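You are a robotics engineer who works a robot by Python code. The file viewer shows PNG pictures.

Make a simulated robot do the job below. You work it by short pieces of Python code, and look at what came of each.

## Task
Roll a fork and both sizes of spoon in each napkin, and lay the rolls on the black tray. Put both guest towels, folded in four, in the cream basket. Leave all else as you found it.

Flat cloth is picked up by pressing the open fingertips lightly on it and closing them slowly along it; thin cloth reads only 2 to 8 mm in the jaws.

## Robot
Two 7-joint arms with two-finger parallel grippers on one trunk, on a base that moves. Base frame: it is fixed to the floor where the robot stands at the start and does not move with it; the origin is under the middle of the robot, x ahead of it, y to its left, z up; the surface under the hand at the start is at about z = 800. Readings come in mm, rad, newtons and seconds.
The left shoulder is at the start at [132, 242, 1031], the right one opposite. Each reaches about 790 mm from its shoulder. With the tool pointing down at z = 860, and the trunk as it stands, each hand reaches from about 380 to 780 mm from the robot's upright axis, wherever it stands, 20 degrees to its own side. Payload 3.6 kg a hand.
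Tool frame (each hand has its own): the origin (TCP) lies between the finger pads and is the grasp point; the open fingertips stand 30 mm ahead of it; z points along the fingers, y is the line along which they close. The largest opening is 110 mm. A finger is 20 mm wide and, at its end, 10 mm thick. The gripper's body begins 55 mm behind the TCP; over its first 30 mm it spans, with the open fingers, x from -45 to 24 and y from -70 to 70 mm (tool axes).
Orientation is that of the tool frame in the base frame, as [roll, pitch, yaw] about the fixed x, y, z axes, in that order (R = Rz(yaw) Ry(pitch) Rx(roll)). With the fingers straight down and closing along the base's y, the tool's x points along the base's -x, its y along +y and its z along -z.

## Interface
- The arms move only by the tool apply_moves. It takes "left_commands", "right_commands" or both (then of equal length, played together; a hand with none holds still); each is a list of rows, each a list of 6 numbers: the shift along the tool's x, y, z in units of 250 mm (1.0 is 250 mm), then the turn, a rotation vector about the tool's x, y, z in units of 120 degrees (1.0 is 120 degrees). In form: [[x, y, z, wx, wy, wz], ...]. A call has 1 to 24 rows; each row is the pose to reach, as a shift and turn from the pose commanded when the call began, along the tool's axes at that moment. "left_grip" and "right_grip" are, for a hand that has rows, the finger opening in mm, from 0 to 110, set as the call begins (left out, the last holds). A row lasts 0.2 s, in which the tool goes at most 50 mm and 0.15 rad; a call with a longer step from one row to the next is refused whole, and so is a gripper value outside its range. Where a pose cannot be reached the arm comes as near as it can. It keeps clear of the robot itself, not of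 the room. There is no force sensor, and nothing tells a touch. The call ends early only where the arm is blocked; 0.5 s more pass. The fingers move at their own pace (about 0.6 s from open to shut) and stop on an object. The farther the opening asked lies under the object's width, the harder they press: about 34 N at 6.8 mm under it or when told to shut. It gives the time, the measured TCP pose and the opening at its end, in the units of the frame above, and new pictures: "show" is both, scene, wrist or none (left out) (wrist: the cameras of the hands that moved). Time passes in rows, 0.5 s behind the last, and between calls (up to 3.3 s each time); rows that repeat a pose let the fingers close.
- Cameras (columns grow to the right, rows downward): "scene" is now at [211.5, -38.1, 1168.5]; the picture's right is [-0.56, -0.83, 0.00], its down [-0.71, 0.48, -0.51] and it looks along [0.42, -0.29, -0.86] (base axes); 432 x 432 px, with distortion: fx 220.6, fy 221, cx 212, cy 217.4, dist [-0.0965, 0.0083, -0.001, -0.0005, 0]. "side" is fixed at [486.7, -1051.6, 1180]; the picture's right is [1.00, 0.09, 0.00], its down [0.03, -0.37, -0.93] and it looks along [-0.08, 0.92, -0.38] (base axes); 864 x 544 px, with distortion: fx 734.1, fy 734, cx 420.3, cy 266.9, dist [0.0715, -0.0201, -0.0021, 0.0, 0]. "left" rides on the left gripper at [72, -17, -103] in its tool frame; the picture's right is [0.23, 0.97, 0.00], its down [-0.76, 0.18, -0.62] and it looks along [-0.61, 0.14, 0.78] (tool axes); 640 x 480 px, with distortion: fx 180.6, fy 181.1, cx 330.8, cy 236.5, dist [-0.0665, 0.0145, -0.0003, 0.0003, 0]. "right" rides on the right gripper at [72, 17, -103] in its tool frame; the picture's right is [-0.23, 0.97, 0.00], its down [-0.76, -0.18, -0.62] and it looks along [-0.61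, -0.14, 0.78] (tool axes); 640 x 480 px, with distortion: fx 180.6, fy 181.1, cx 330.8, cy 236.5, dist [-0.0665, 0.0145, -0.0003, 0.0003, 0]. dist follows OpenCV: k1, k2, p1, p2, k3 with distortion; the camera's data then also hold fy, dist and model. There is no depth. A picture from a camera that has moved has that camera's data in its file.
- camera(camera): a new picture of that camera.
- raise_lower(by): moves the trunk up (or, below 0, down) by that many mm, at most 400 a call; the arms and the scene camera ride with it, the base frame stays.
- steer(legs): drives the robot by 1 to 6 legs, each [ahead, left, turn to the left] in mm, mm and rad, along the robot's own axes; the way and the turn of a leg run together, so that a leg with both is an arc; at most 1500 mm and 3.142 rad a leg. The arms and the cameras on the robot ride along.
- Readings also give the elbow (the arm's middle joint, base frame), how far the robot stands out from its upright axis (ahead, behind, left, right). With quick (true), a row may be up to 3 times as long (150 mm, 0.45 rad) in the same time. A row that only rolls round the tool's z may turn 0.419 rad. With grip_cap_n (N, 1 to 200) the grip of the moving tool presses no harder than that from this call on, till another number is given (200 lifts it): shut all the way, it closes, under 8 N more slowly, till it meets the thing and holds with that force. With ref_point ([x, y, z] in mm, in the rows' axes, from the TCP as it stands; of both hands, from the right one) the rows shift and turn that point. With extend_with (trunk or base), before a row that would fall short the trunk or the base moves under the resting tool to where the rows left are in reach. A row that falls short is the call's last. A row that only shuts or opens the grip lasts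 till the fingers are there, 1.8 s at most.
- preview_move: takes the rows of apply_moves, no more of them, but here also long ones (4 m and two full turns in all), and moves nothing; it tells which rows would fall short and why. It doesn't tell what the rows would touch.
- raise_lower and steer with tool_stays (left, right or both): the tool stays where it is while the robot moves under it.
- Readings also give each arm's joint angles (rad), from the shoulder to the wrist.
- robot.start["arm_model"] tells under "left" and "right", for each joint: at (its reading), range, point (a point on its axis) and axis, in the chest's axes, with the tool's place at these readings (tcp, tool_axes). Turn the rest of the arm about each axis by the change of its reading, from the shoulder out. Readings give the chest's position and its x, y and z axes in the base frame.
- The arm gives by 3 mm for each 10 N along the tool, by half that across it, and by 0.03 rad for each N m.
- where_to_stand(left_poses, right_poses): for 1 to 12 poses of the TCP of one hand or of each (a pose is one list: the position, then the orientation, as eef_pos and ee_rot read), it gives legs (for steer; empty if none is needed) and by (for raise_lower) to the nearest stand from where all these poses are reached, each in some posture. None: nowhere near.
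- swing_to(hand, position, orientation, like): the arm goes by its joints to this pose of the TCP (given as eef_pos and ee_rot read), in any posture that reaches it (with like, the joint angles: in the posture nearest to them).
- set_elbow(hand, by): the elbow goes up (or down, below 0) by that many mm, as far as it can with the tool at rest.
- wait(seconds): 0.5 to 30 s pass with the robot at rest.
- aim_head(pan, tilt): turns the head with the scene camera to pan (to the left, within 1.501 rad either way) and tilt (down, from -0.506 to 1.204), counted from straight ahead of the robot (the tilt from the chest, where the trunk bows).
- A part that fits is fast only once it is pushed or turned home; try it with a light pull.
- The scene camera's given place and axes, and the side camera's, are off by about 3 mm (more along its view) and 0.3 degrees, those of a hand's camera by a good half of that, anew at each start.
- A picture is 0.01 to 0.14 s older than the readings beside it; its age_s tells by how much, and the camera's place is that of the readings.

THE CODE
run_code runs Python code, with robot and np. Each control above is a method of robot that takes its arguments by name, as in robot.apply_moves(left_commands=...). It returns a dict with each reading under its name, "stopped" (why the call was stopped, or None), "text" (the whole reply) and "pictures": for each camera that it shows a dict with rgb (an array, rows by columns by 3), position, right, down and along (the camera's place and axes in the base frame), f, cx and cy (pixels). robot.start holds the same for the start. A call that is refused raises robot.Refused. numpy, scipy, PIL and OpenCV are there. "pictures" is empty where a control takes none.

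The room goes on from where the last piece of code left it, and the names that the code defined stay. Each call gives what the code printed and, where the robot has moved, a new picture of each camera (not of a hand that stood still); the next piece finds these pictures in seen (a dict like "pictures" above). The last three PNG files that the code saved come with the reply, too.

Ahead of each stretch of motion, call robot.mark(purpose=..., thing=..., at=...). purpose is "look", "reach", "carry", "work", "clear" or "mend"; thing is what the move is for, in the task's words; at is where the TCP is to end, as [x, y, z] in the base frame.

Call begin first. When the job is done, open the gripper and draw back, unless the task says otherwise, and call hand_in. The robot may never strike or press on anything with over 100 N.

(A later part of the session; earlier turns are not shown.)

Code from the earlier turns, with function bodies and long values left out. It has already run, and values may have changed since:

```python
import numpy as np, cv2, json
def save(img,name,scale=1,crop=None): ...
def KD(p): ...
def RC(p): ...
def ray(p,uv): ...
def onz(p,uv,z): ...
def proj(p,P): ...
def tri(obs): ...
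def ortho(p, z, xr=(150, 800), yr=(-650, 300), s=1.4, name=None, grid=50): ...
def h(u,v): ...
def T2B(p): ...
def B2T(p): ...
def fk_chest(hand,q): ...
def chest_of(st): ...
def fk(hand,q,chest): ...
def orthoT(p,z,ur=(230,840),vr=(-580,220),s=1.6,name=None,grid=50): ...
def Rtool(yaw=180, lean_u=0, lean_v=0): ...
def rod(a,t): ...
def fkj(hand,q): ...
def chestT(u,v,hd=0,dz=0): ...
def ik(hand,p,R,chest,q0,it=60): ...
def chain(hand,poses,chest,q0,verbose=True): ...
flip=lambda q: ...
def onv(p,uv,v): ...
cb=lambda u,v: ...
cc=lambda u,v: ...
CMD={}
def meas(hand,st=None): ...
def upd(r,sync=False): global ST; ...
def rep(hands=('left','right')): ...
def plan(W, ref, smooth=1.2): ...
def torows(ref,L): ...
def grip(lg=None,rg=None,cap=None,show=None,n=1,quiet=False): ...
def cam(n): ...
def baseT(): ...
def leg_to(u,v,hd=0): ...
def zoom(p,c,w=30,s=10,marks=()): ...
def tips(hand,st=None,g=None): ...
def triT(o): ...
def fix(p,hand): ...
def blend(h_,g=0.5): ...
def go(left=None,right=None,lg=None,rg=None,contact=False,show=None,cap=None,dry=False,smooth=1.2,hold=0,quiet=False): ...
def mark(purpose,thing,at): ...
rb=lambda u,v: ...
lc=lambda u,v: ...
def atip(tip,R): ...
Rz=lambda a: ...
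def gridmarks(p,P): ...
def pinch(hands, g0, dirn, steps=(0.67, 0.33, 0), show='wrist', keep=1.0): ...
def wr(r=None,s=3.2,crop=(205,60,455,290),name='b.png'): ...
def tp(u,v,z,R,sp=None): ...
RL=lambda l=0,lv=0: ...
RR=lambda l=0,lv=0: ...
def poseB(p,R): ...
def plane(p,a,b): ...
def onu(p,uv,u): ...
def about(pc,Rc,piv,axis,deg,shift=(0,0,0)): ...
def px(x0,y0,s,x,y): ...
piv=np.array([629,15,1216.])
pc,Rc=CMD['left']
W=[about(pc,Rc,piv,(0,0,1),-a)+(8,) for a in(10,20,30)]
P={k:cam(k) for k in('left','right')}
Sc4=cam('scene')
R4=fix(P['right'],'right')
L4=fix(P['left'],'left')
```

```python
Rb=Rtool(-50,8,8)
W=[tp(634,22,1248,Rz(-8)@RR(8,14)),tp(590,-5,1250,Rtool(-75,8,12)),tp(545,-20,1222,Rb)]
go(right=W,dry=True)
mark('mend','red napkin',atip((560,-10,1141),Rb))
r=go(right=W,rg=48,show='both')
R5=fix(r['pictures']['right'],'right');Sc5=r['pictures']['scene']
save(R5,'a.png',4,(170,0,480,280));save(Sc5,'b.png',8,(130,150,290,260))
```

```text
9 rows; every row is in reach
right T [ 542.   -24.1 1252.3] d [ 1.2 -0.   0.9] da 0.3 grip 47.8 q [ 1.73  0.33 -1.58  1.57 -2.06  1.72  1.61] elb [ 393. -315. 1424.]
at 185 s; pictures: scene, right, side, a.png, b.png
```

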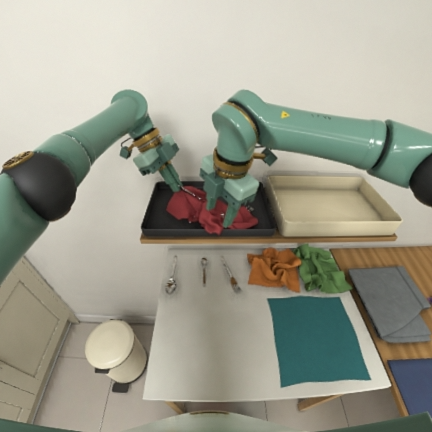

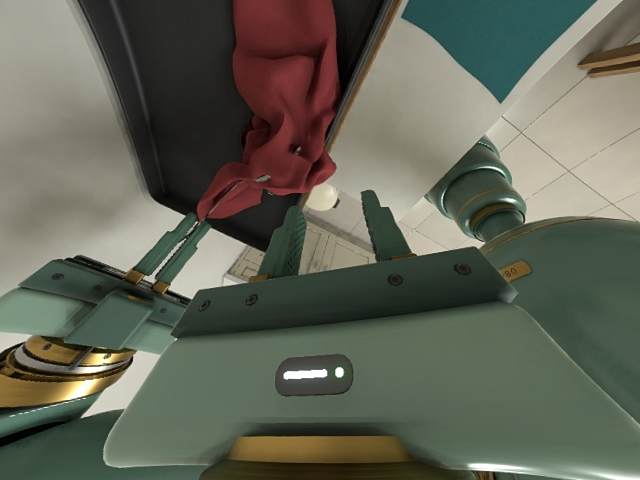

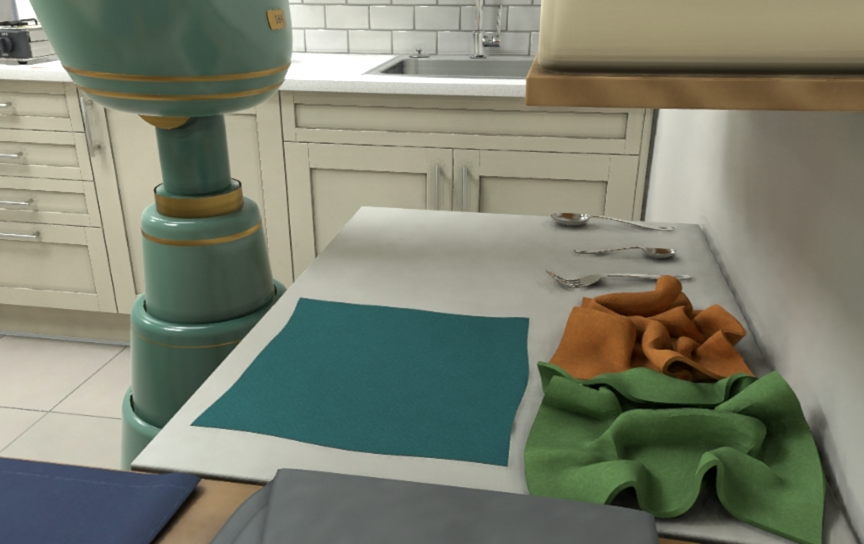

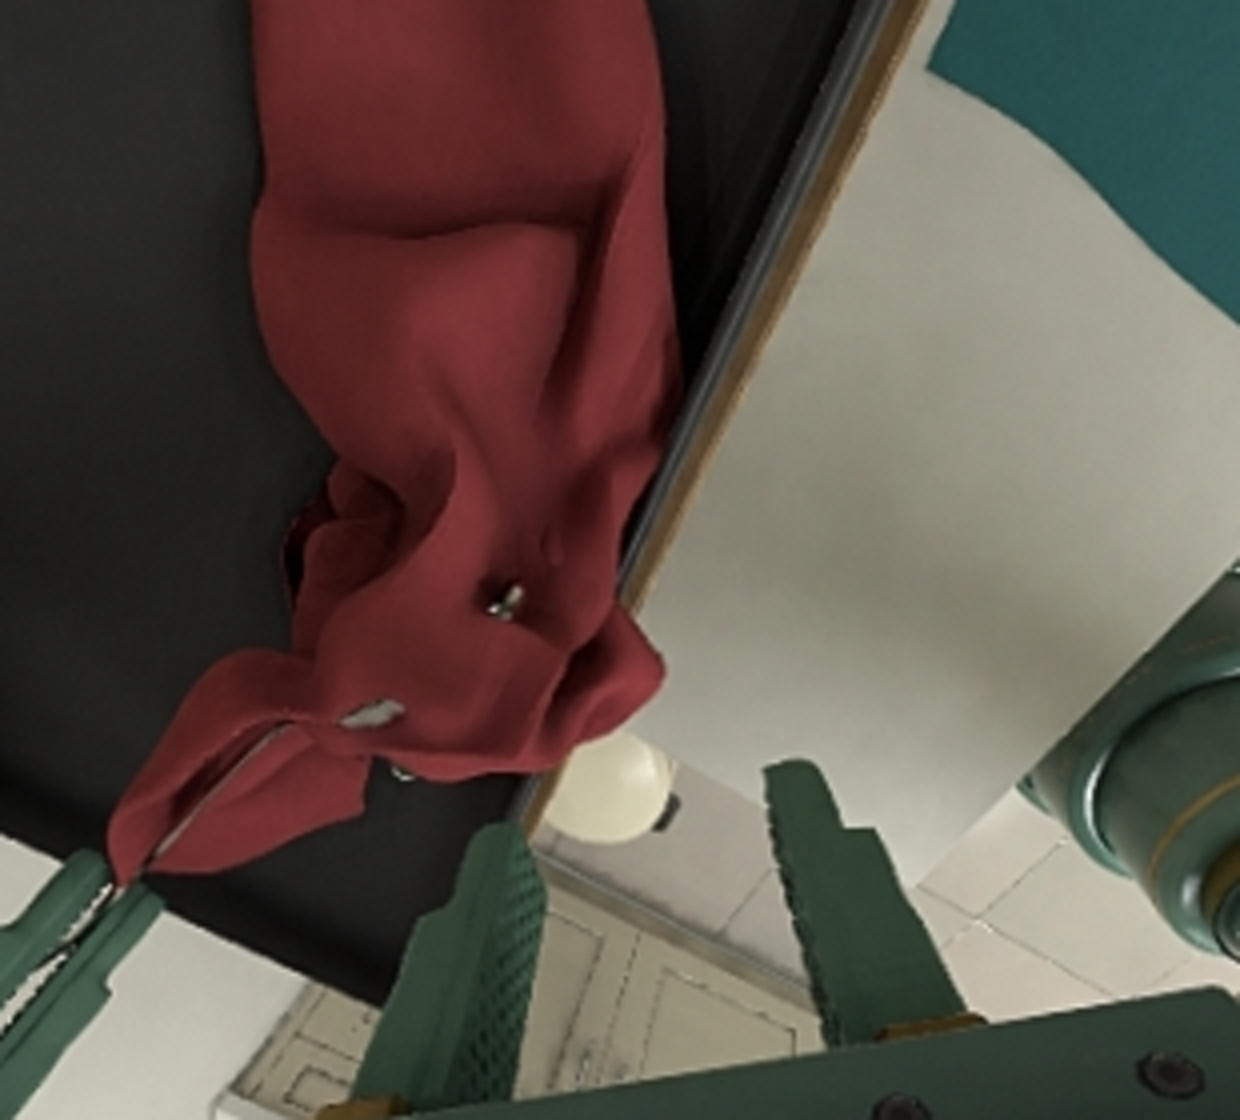

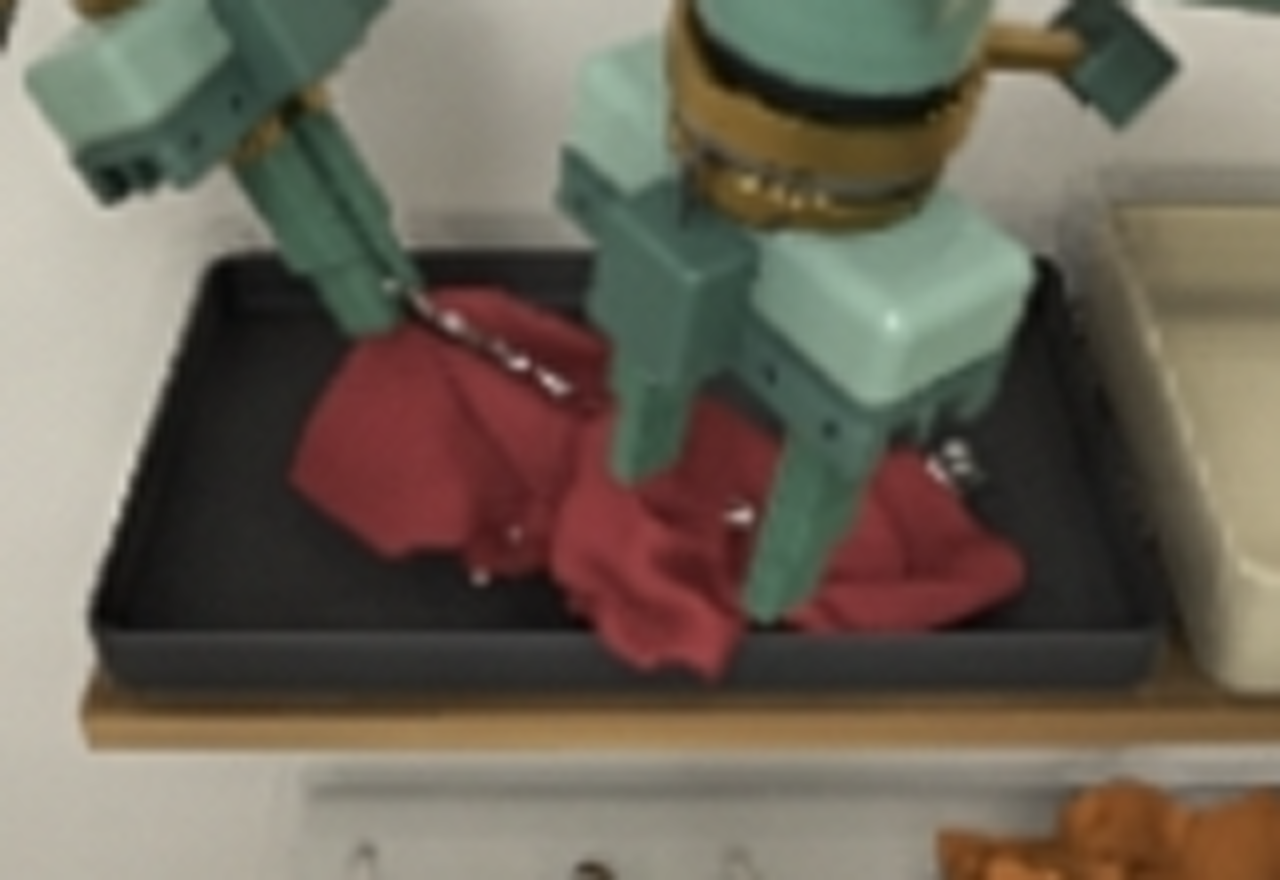

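```python
print('B',triT([(R5,px(170,0,4,663,672)),(R4,px(150,0,4,1078,280))]),triT([(R5,px(170,0,4,663,672)),(Sc5,px(130,150,8,716,678))]))
print('tip',triT([(R5,px(170,0,4,505,605)),(R4,px(150,0,4,870,400))]))
print('neck',triT([(R5,px(170,0,4,370,716)),(R4,px(150,0,4,825,670))]))
print('rim',B2T(onz(R5,px(170,0,4,622,590),1150)),B2T(onz(R5,px(170,0,4,520,810),1150)))
print('B2',B2T(onz(R5,px(170,0,4,575,745),1152)))
save(R5,'a.png',12,(270,130,360,210))
```

```text
B (array([ 557.9,  -31.2, 1177.3]), [0.0, 0.0]) (array([ 558. ,  -19. , 1151.9]), [1.6, 1.6])
tip (array([ 591.1,  -39.5, 1209.9]), [1.7, 1.7])
neck (array([ 604.7,  -16.6, 1231.2]), [1.2, 1.2])
rim [ 577.0338387   -34.04786635 1150.        ] [ 578.42172136   46.55557676 1150.        ]
B2 [ 570.82241192   13.32518253 1152.        ]
at 185 s; pictures: a.png
```

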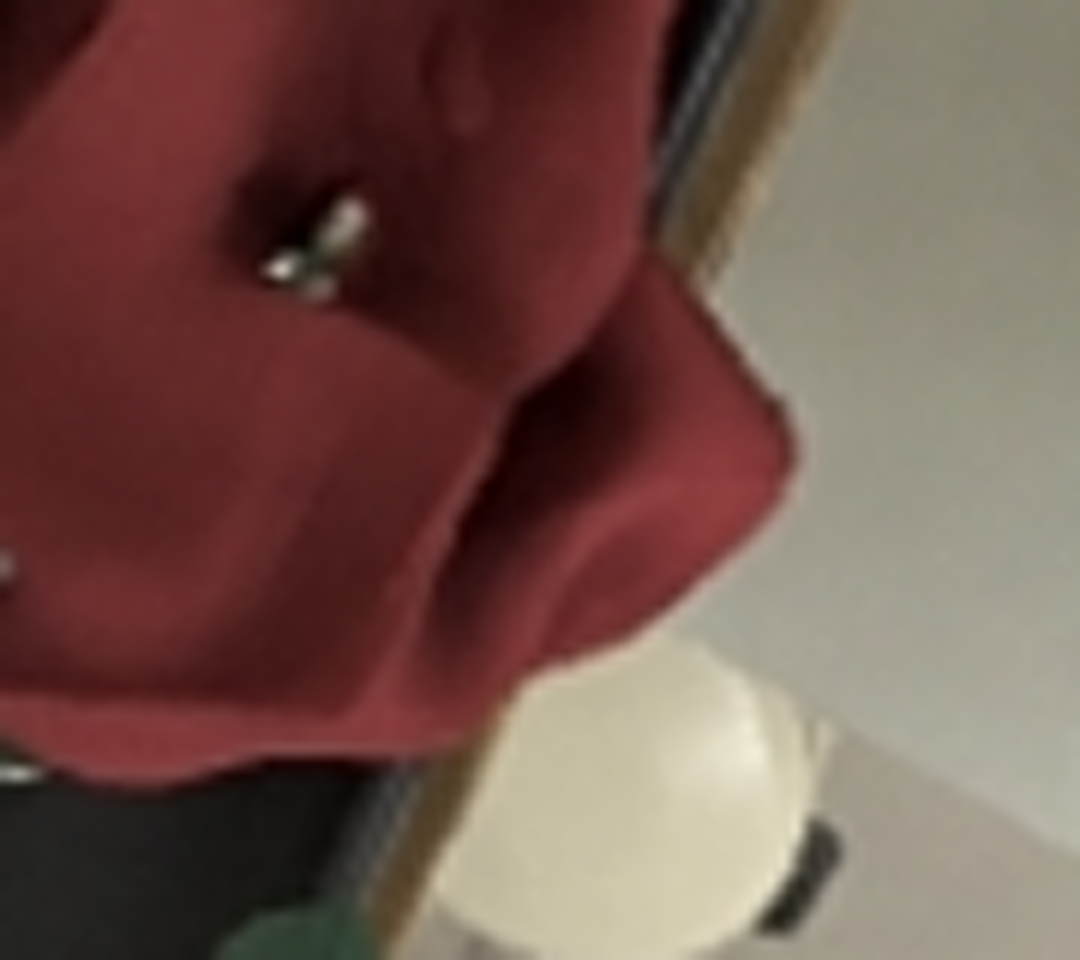

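```python
Rb=Rtool(0,10,4)
W=[tp(550,-15,1192,Rtool(-15,10,5)),tp(558,-12,1165,Rb),tp(563,-12,1142,Rb,15)]
go(right=W,rg=54)
r=grip(rg=0,cap=25,n=2,show='both')
R6=fix(r['pictures']['right'],'right');Sc6=r['pictures']['scene']
save(R6,'a.png',4,(170,0,480,280));save(Sc6,'b.png',8,(130,150,290,260))
```

```text
right T [ 558.5  -13.1 1172.7] d [0.7 1.  1.2] da 0.3 grip 54.0 q [ 1.68  0.23 -1.76  1.48 -2.08  1.53  0.83] elb [ 404. -284. 1403.]
right T [ 558.2  -12.7 1172.7] d [0.4 1.4 1.2] da 0.3 grip 2.7 q [ 1.68  0.23 -1.76  1.48 -2.07  1.53  0.83] elb [ 403. -284. 1403.]
at 193 s; pictures: scene, right, side, a.png, b.png
```

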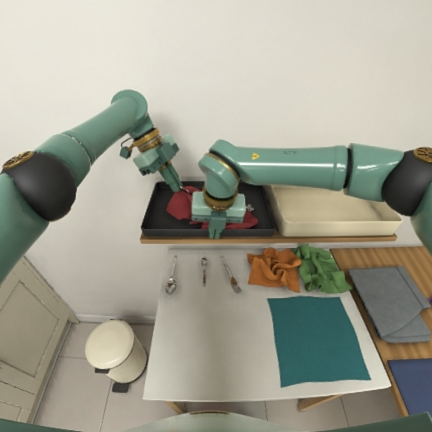

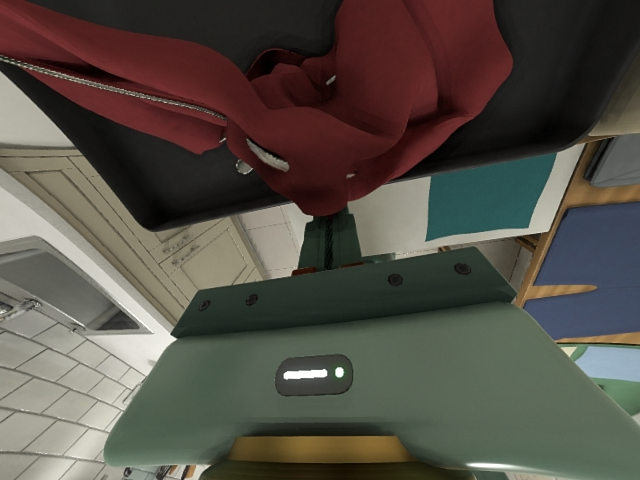

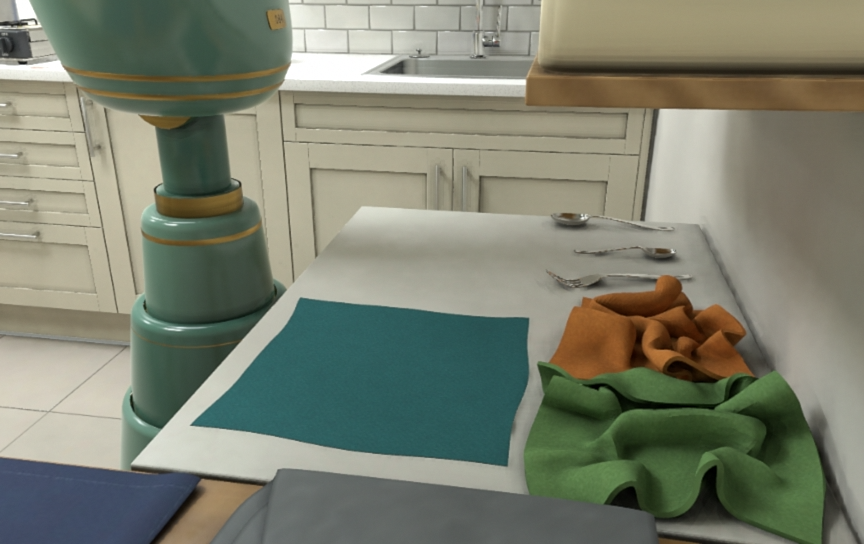

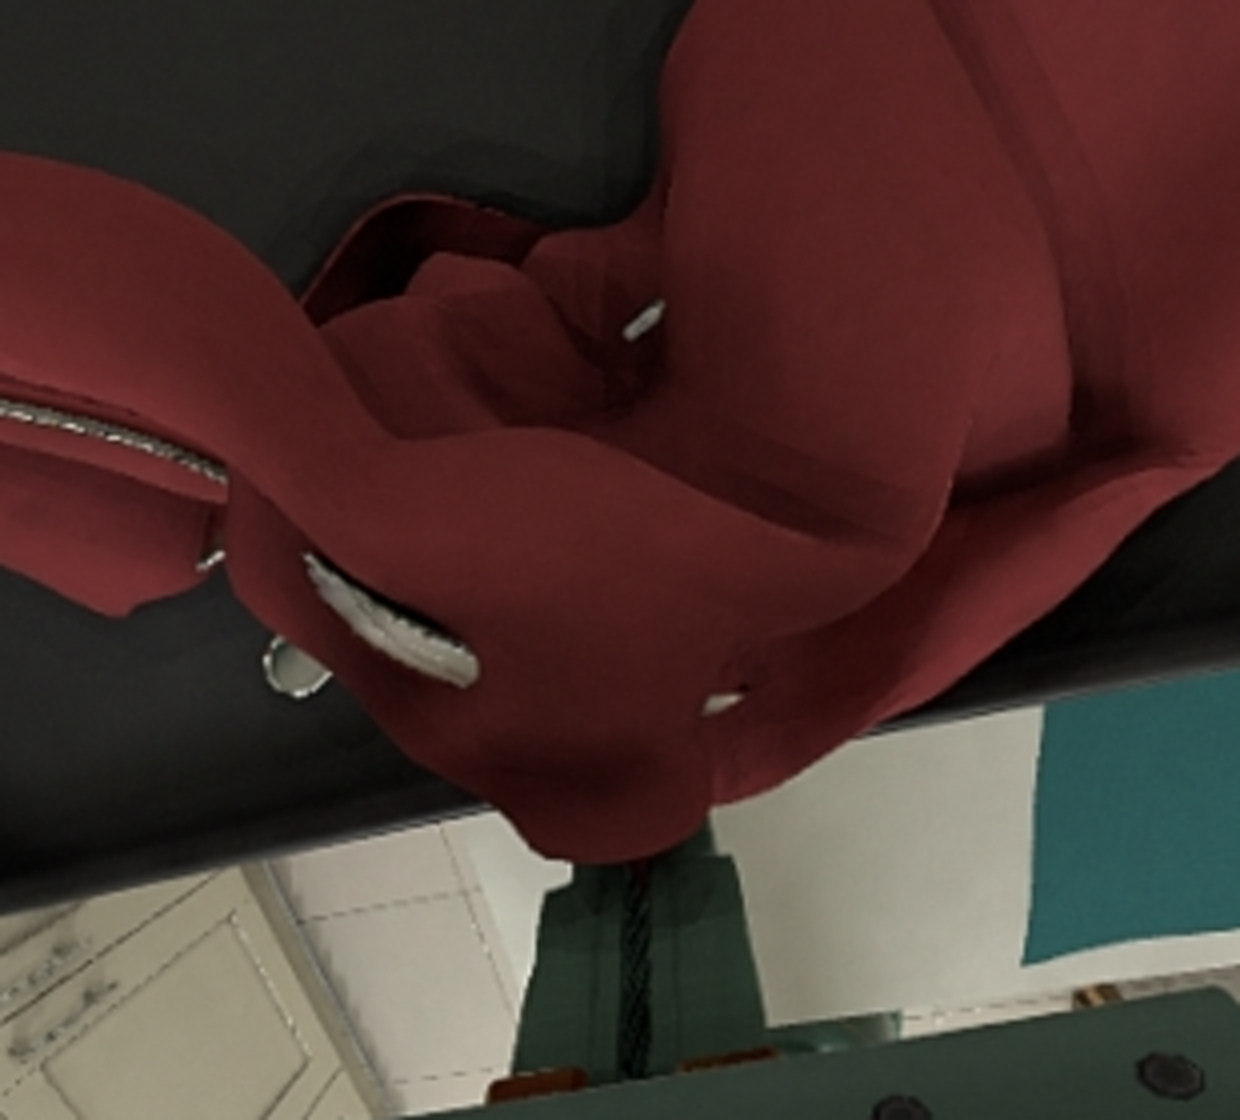

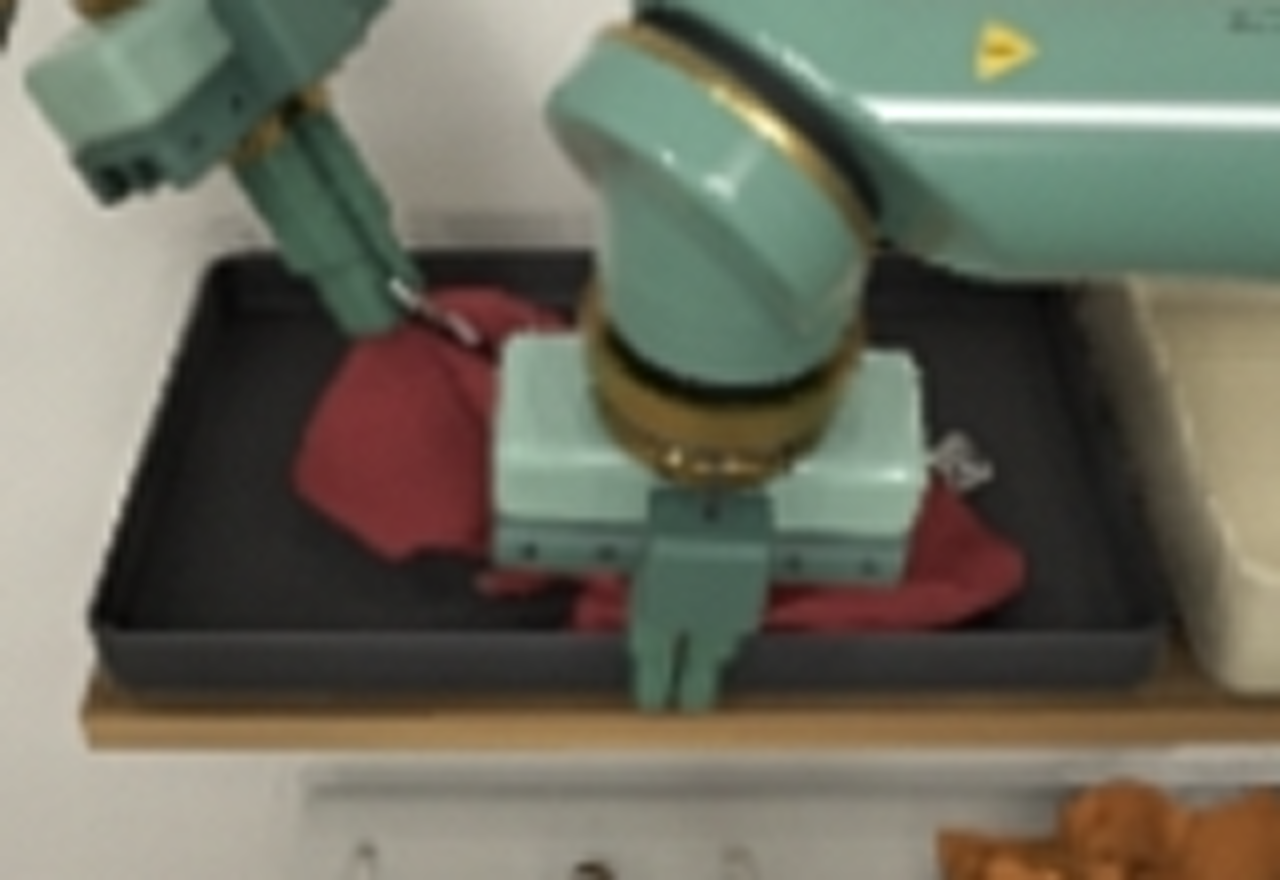

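```python
Rl1=Rz(-15)@RL(18,-25);Rl2=RL(28,-25)
WL=[(CMD['left'][0]+[0,0,-3],CMD['left'][1]),tp(690,95,1195,Rl1),tp(728,105,1160,Rl2),tp(735,105,1139,Rl2,12)]
WR=[tp(562,-15,1195,Rtool(-5,10,4)),tp(600,-30,1245,Rtool(-20,14,6)),tp(655,-28,1255,Rtool(-35,20,8)),tp(670,-22,1245,Rtool(-40,22,8),12)]
go(left=WL,right=WR,dry=True)
mark('mend','large spoon',WL[-1][0])
r=go(left=WL,right=WR,show='both')
wr(r,2.6,(160,0,480,290));save(r['pictures']['scene'],'a.png',8,(130,150,290,260))
```

```text
10 rows; every row is in reach
left T [ 716.7  116.4 1167.9] d [-4.2  0.2  4.9] da 0.6 grip 3.5 q [ 1.42  0.42 -1.47  1.1   1.69 -1.02 -0.51] elb [ 384.  344. 1337.]
right T [ 659.   -24.1 1272.7] d [0.2 1.7 0.2] da 0.2 grip 3.0 q [ 1.74  0.19 -1.62  1.17 -2.13  1.53  1.29] elb [ 403. -271. 1433.]
at 199 s; pictures: scene, right, left, side, b.png, a.png
```

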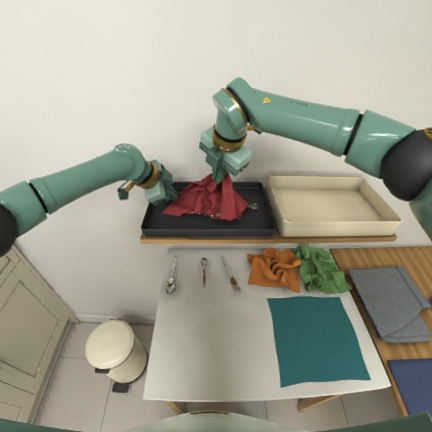

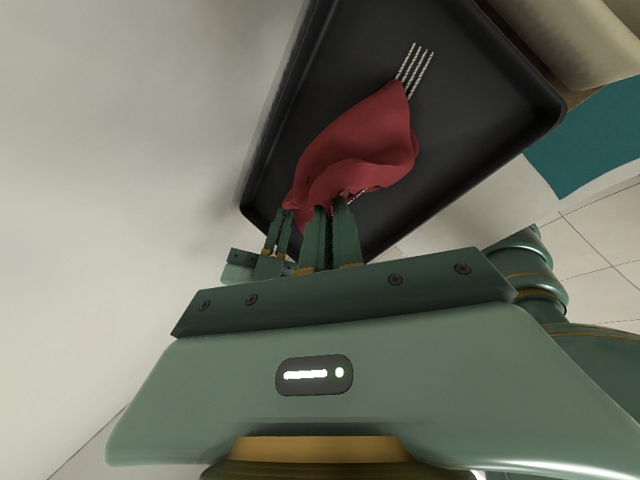

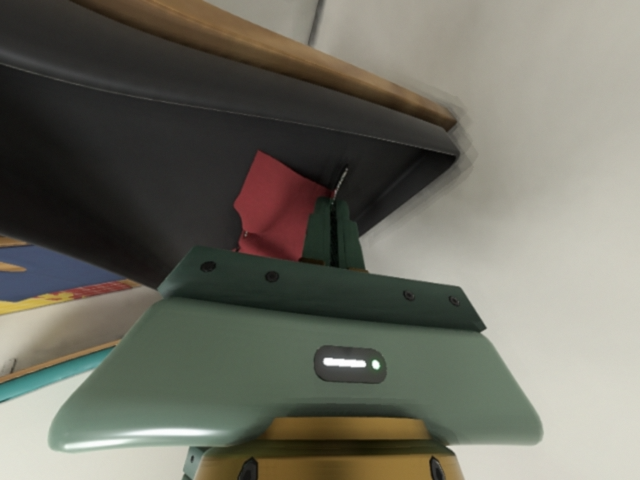

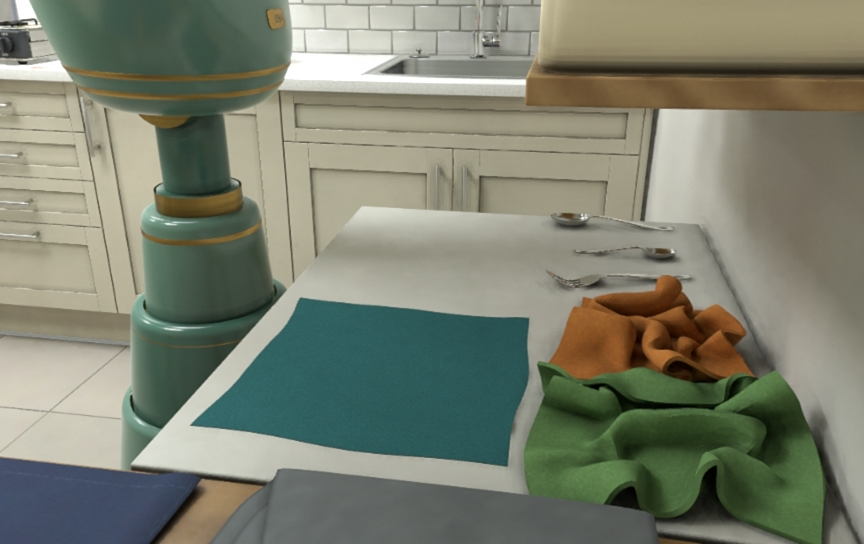

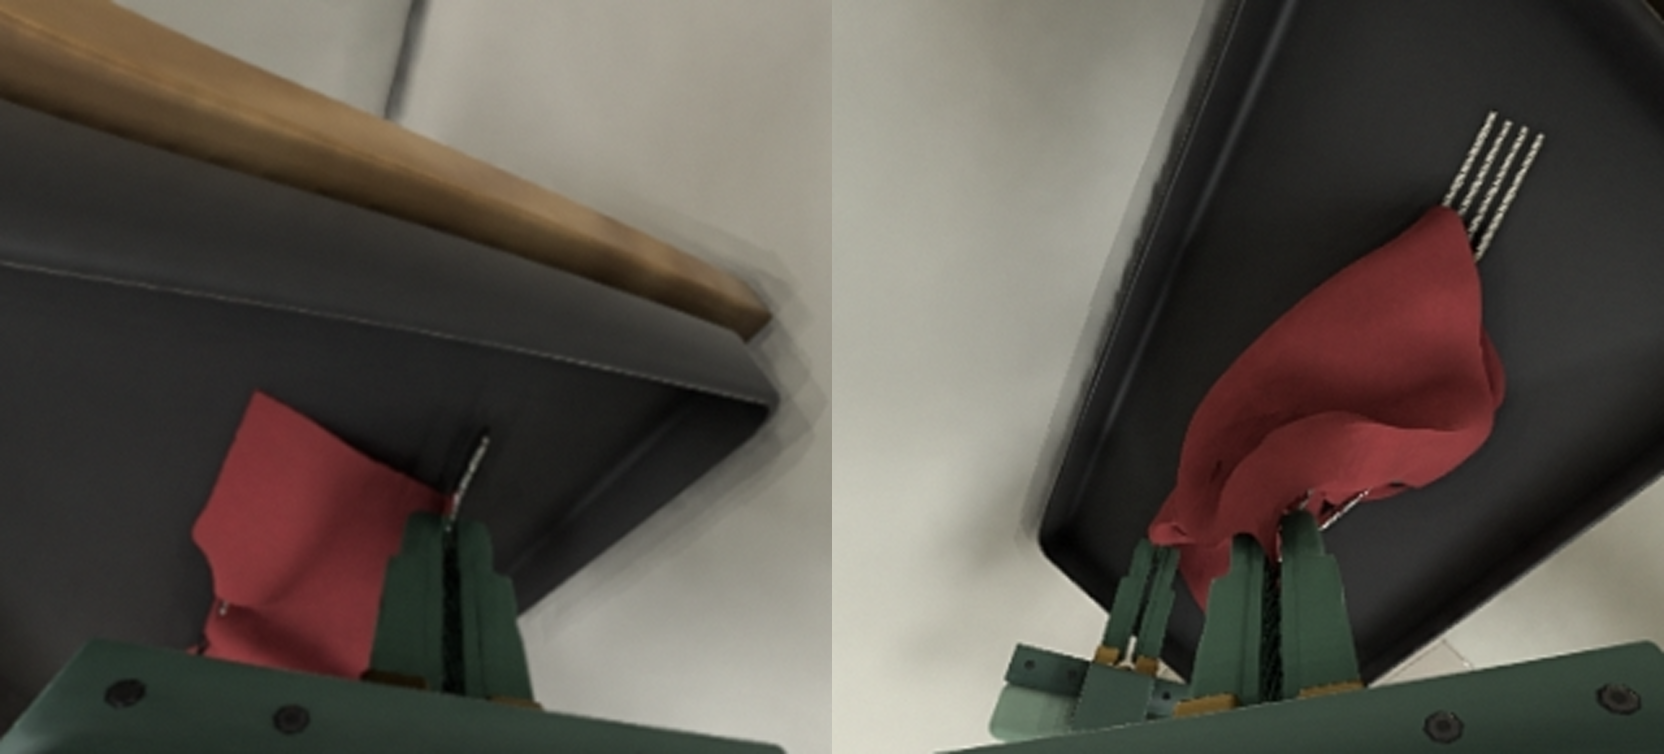

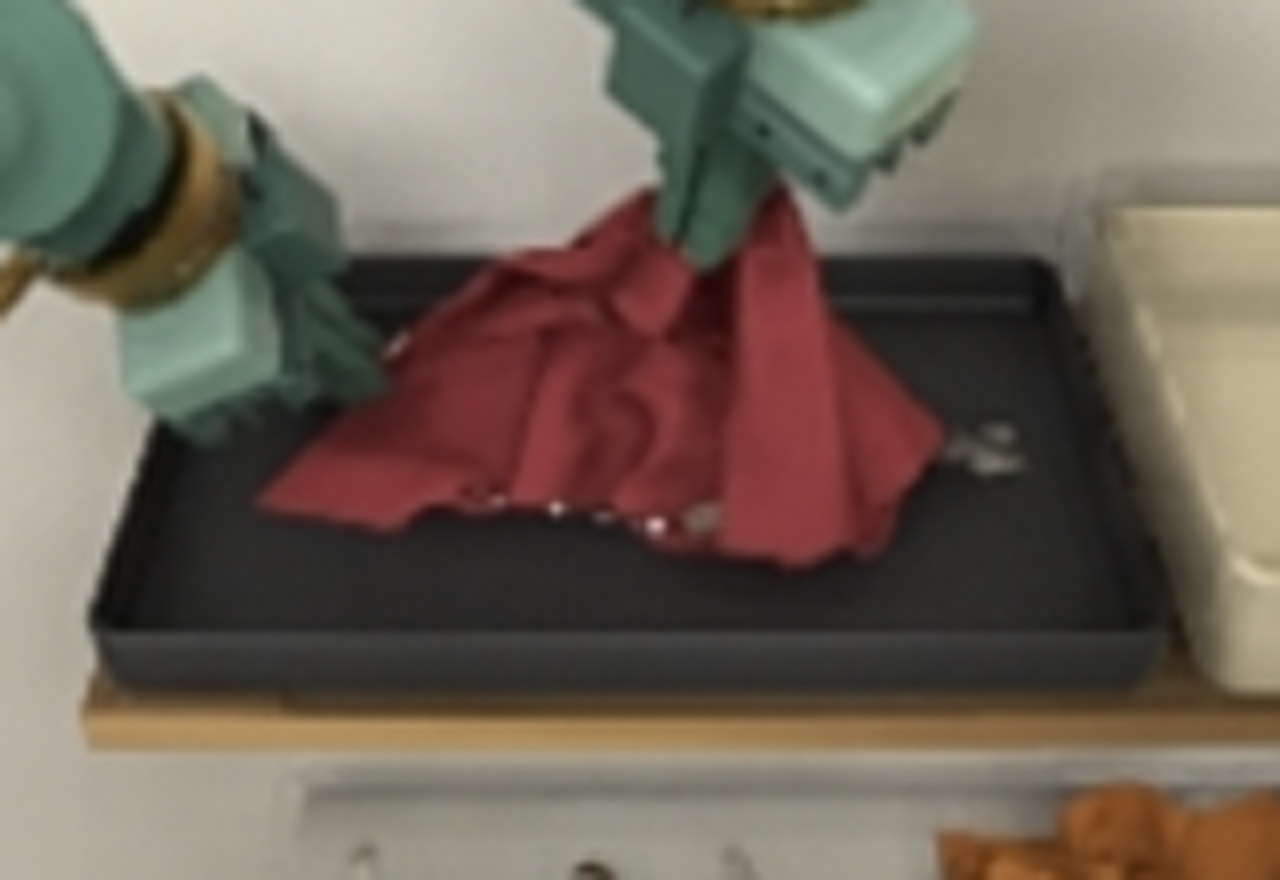

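```python
mark('clear','large spoon',CMD['left'][0]+[-10,10,30])
r=go(left=[(CMD['left'][0]+[-3,0,4],CMD['left'][1],5)],lg=24,contact=True,hold=2,show='both',smooth=0.2)
P={k:cam(k) for k in('left','right')}
wr({'pictures':P},3.6,(220,80,450,290));save(r['pictures']['scene'],'a.png',8,(130,150,290,260))
```

```text
left T [ 715.9  118.9 1166.1] d [-2.   2.7 -0.9] da 0.5 grip 23.7 q [ 1.42  0.43 -1.47  1.11  1.69 -1.03 -0.51] elb [ 384.  344. 1337.]
at 201 s; pictures: scene, left, side, b.png, a.png
```

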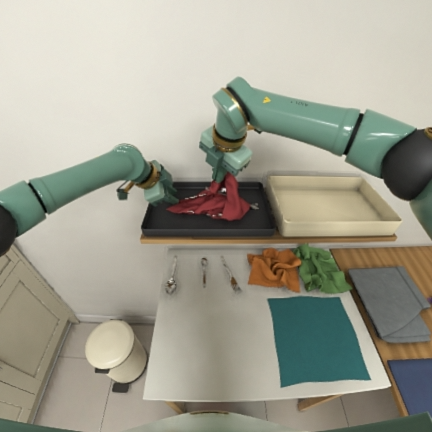

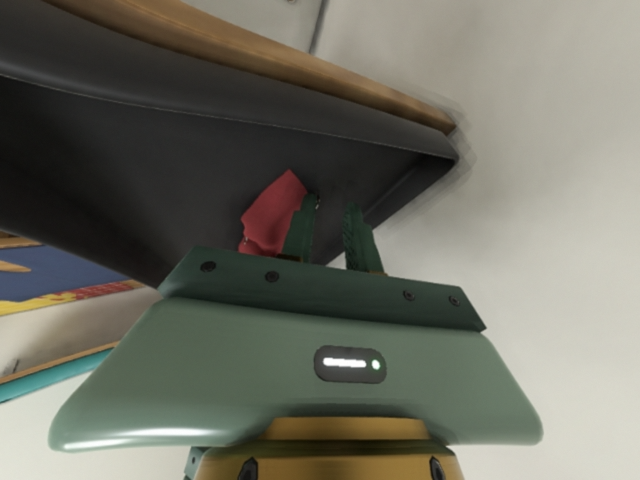

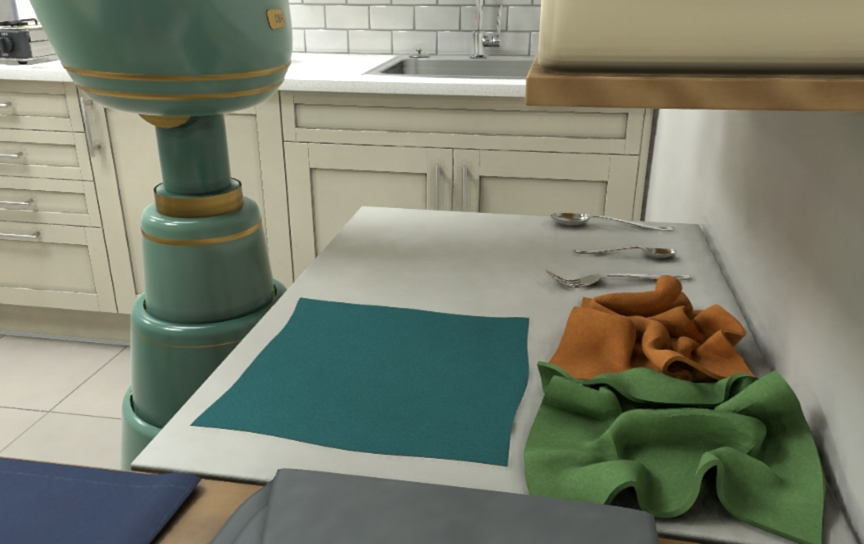

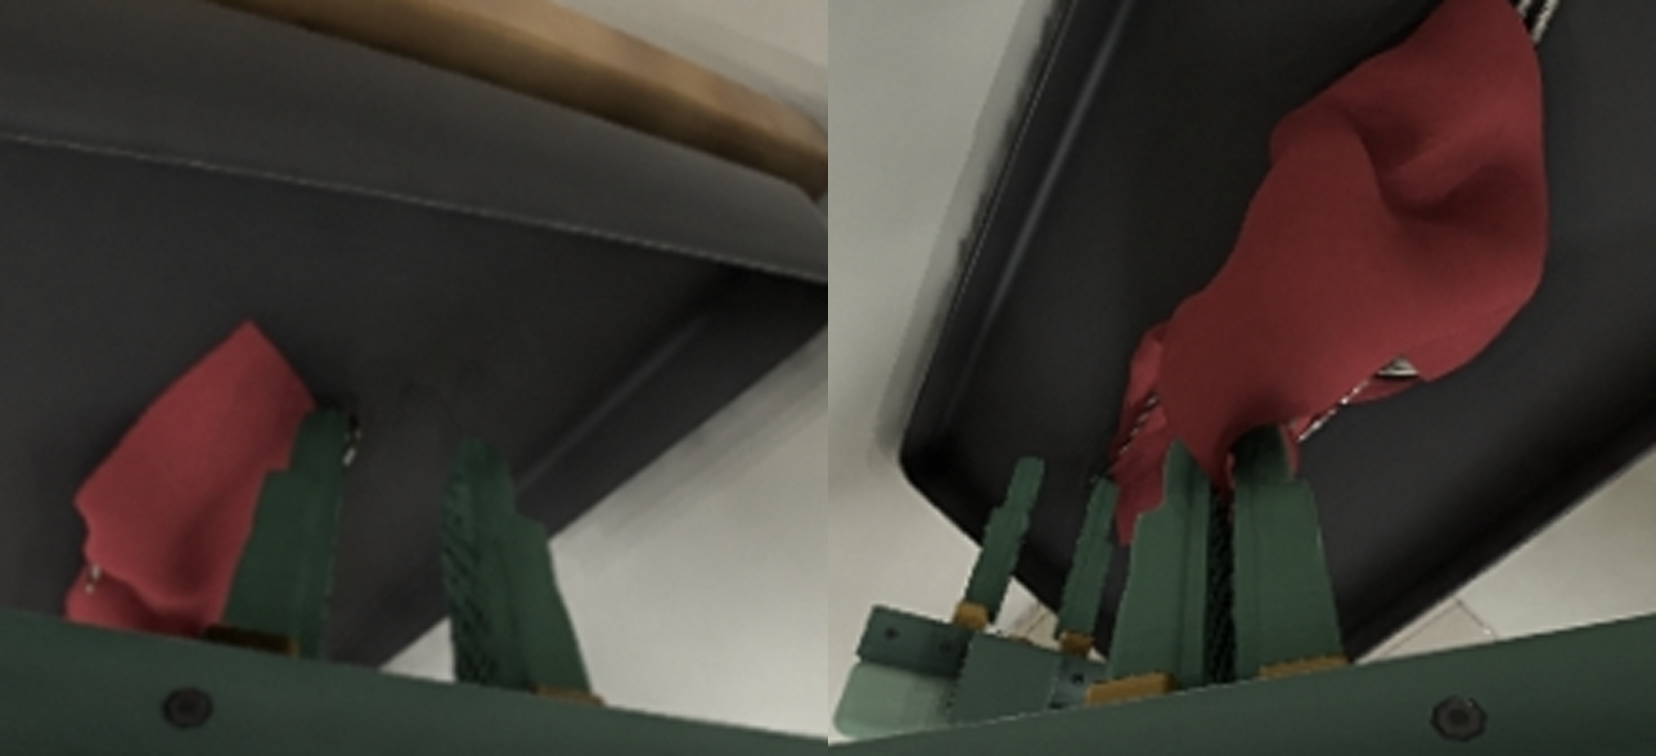

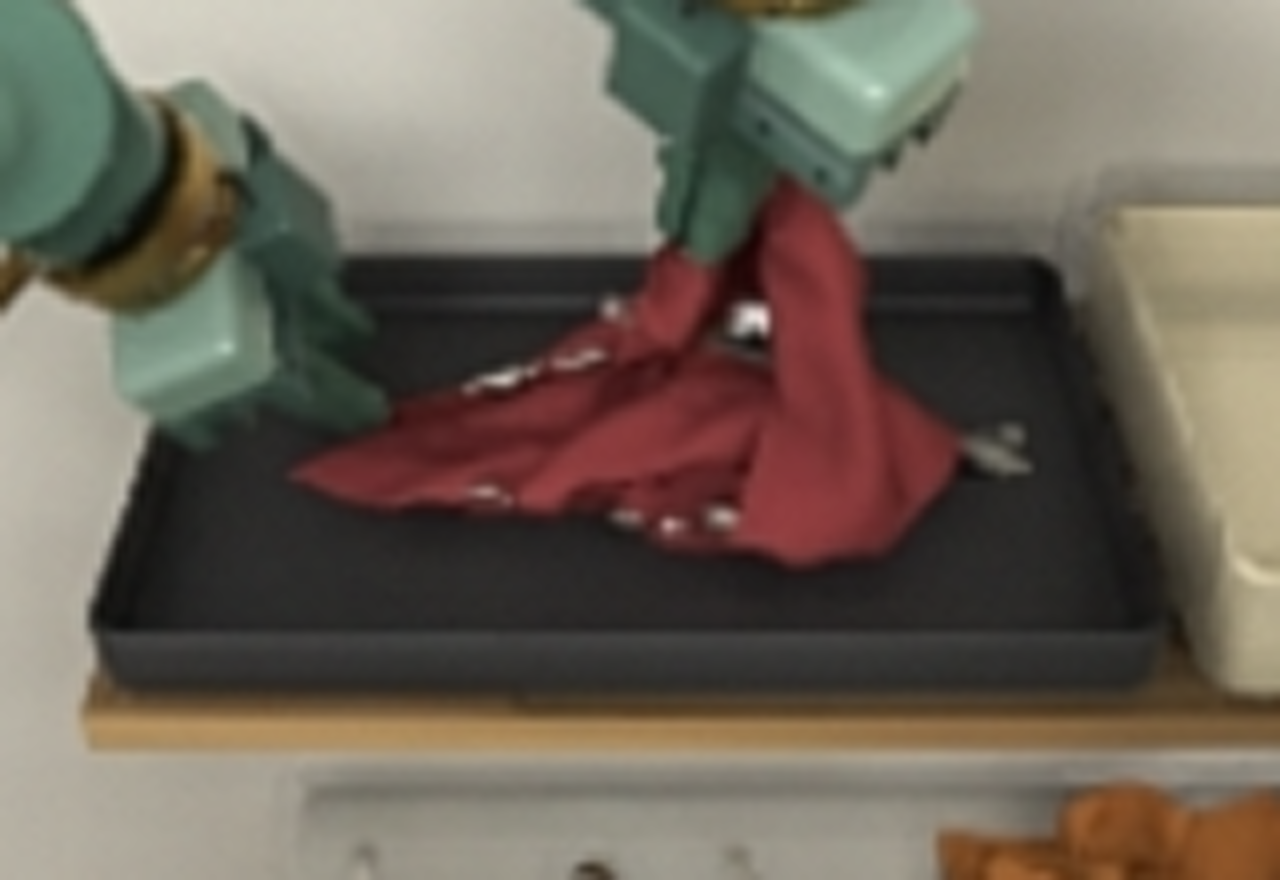

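```python
Sc7=r['pictures']['scene'];R7=fix(P['right'],'right')
ims=[cam('scene')['rgb'].astype(float) for i in range(4)]
save(np.mean(ims,0).astype(np.uint8),'a.png',14,(160,165,265,228))
save(P['right'],'b.png',8,(270,50,440,250))
```

```text
at 201 s; pictures: a.png, b.png
```

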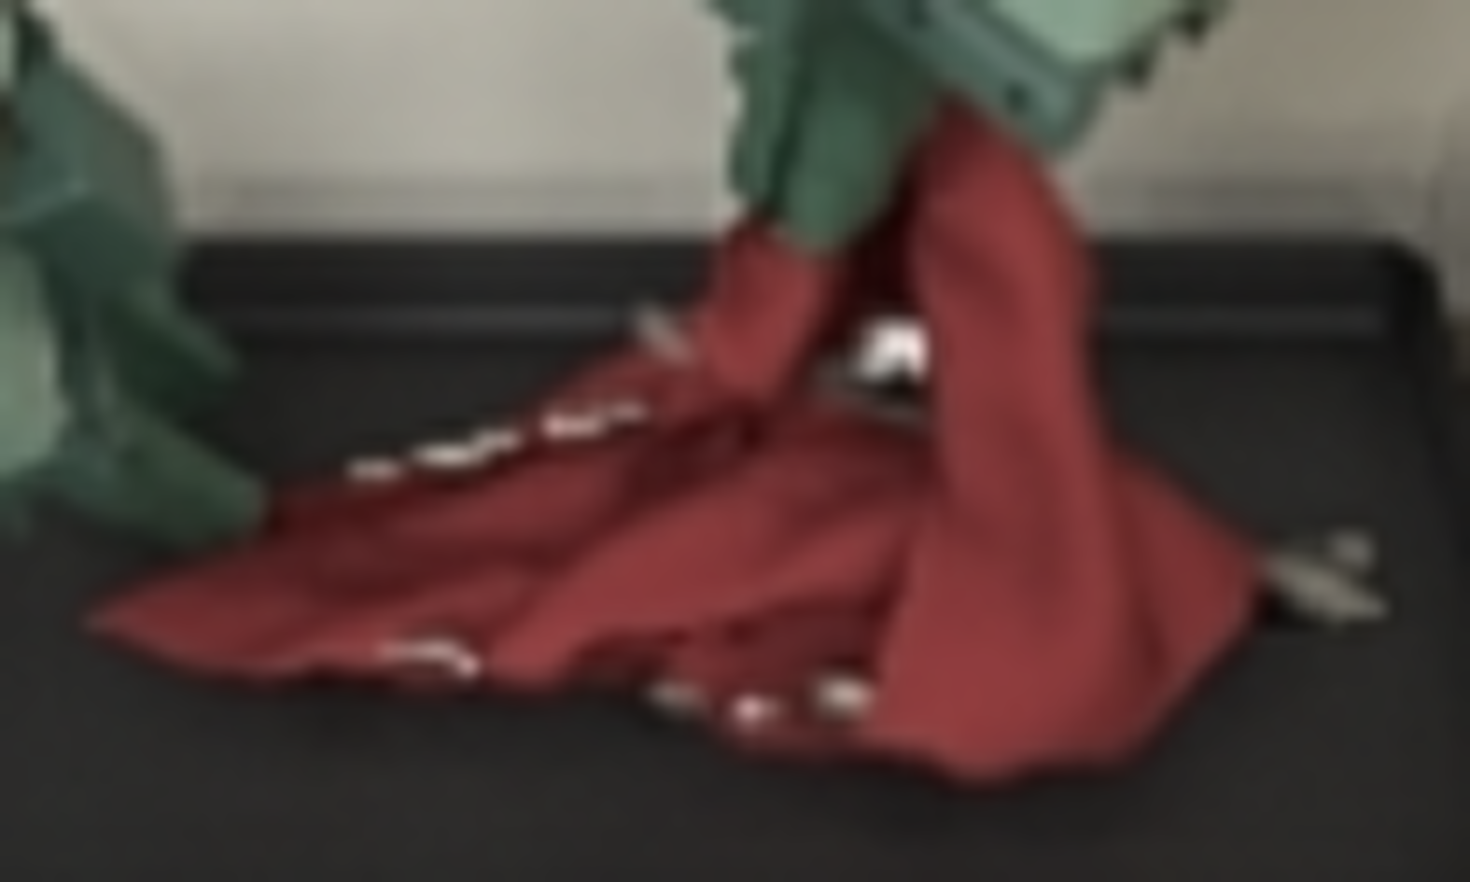

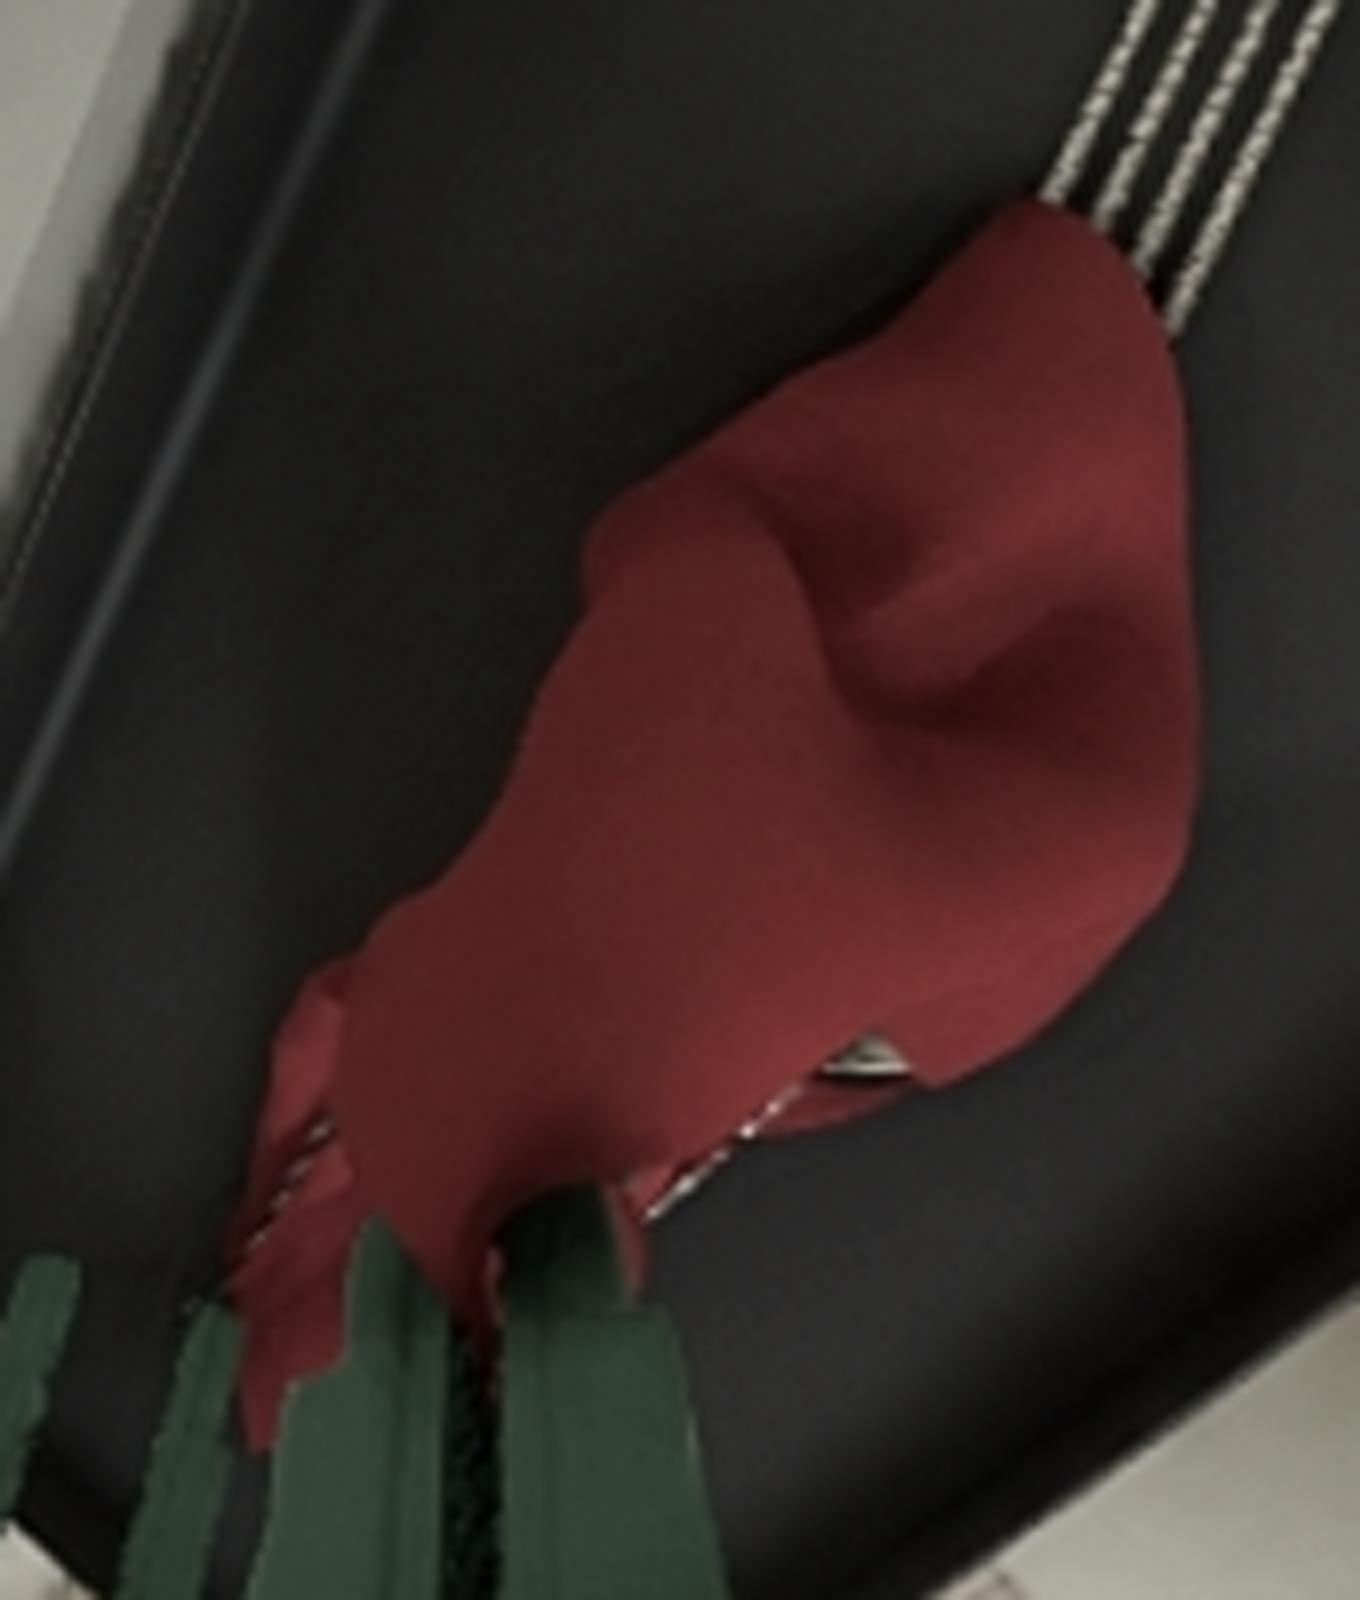

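```python
Rv=Rtool(150,20,-40)
WL=[tp(728,116,1165,RL(27,-25)),tp(700,135,1200,Rtool(115,24,-32)),tp(675,150,1215,Rv)]
WR=[tp(670,-24,1262,Rtool(-42,22,8),12),tp(668,-30,1300,Rtool(-50,26,8),14),tp(668,-36,1340,Rtool(-60,30,8),14)]
go(left=WL,right=WR,dry=True)
mark('mend','red napkin',WR[-1][0])
r=go(left=WL,right=WR,show='both')
wr(r,2.6,(160,0,480,290));save(r['pictures']['scene'],'a.png',8,(130,120,290,250))
```

```text
12 rows; every row is in reach
left T [ 665.1  168.9 1235.8] d [ 0.3  0.7 -0.8] da 0.3 grip 23.8 q [ 1.5   0.71 -1.44  1.34  2.14 -1.1   0.4 ] elb [ 346.  424. 1363.]
right T [ 654.1  -40.6 1365.4] d [ 1.1 -1.  -0.3] da 0.3 grip 2.8 q [ 1.89  0.26 -1.55  1.28 -2.2   1.62  1.65] elb [ 389. -296. 1475.]
at 204 s; pictures: scene, right, left, side, b.png, a.png
```

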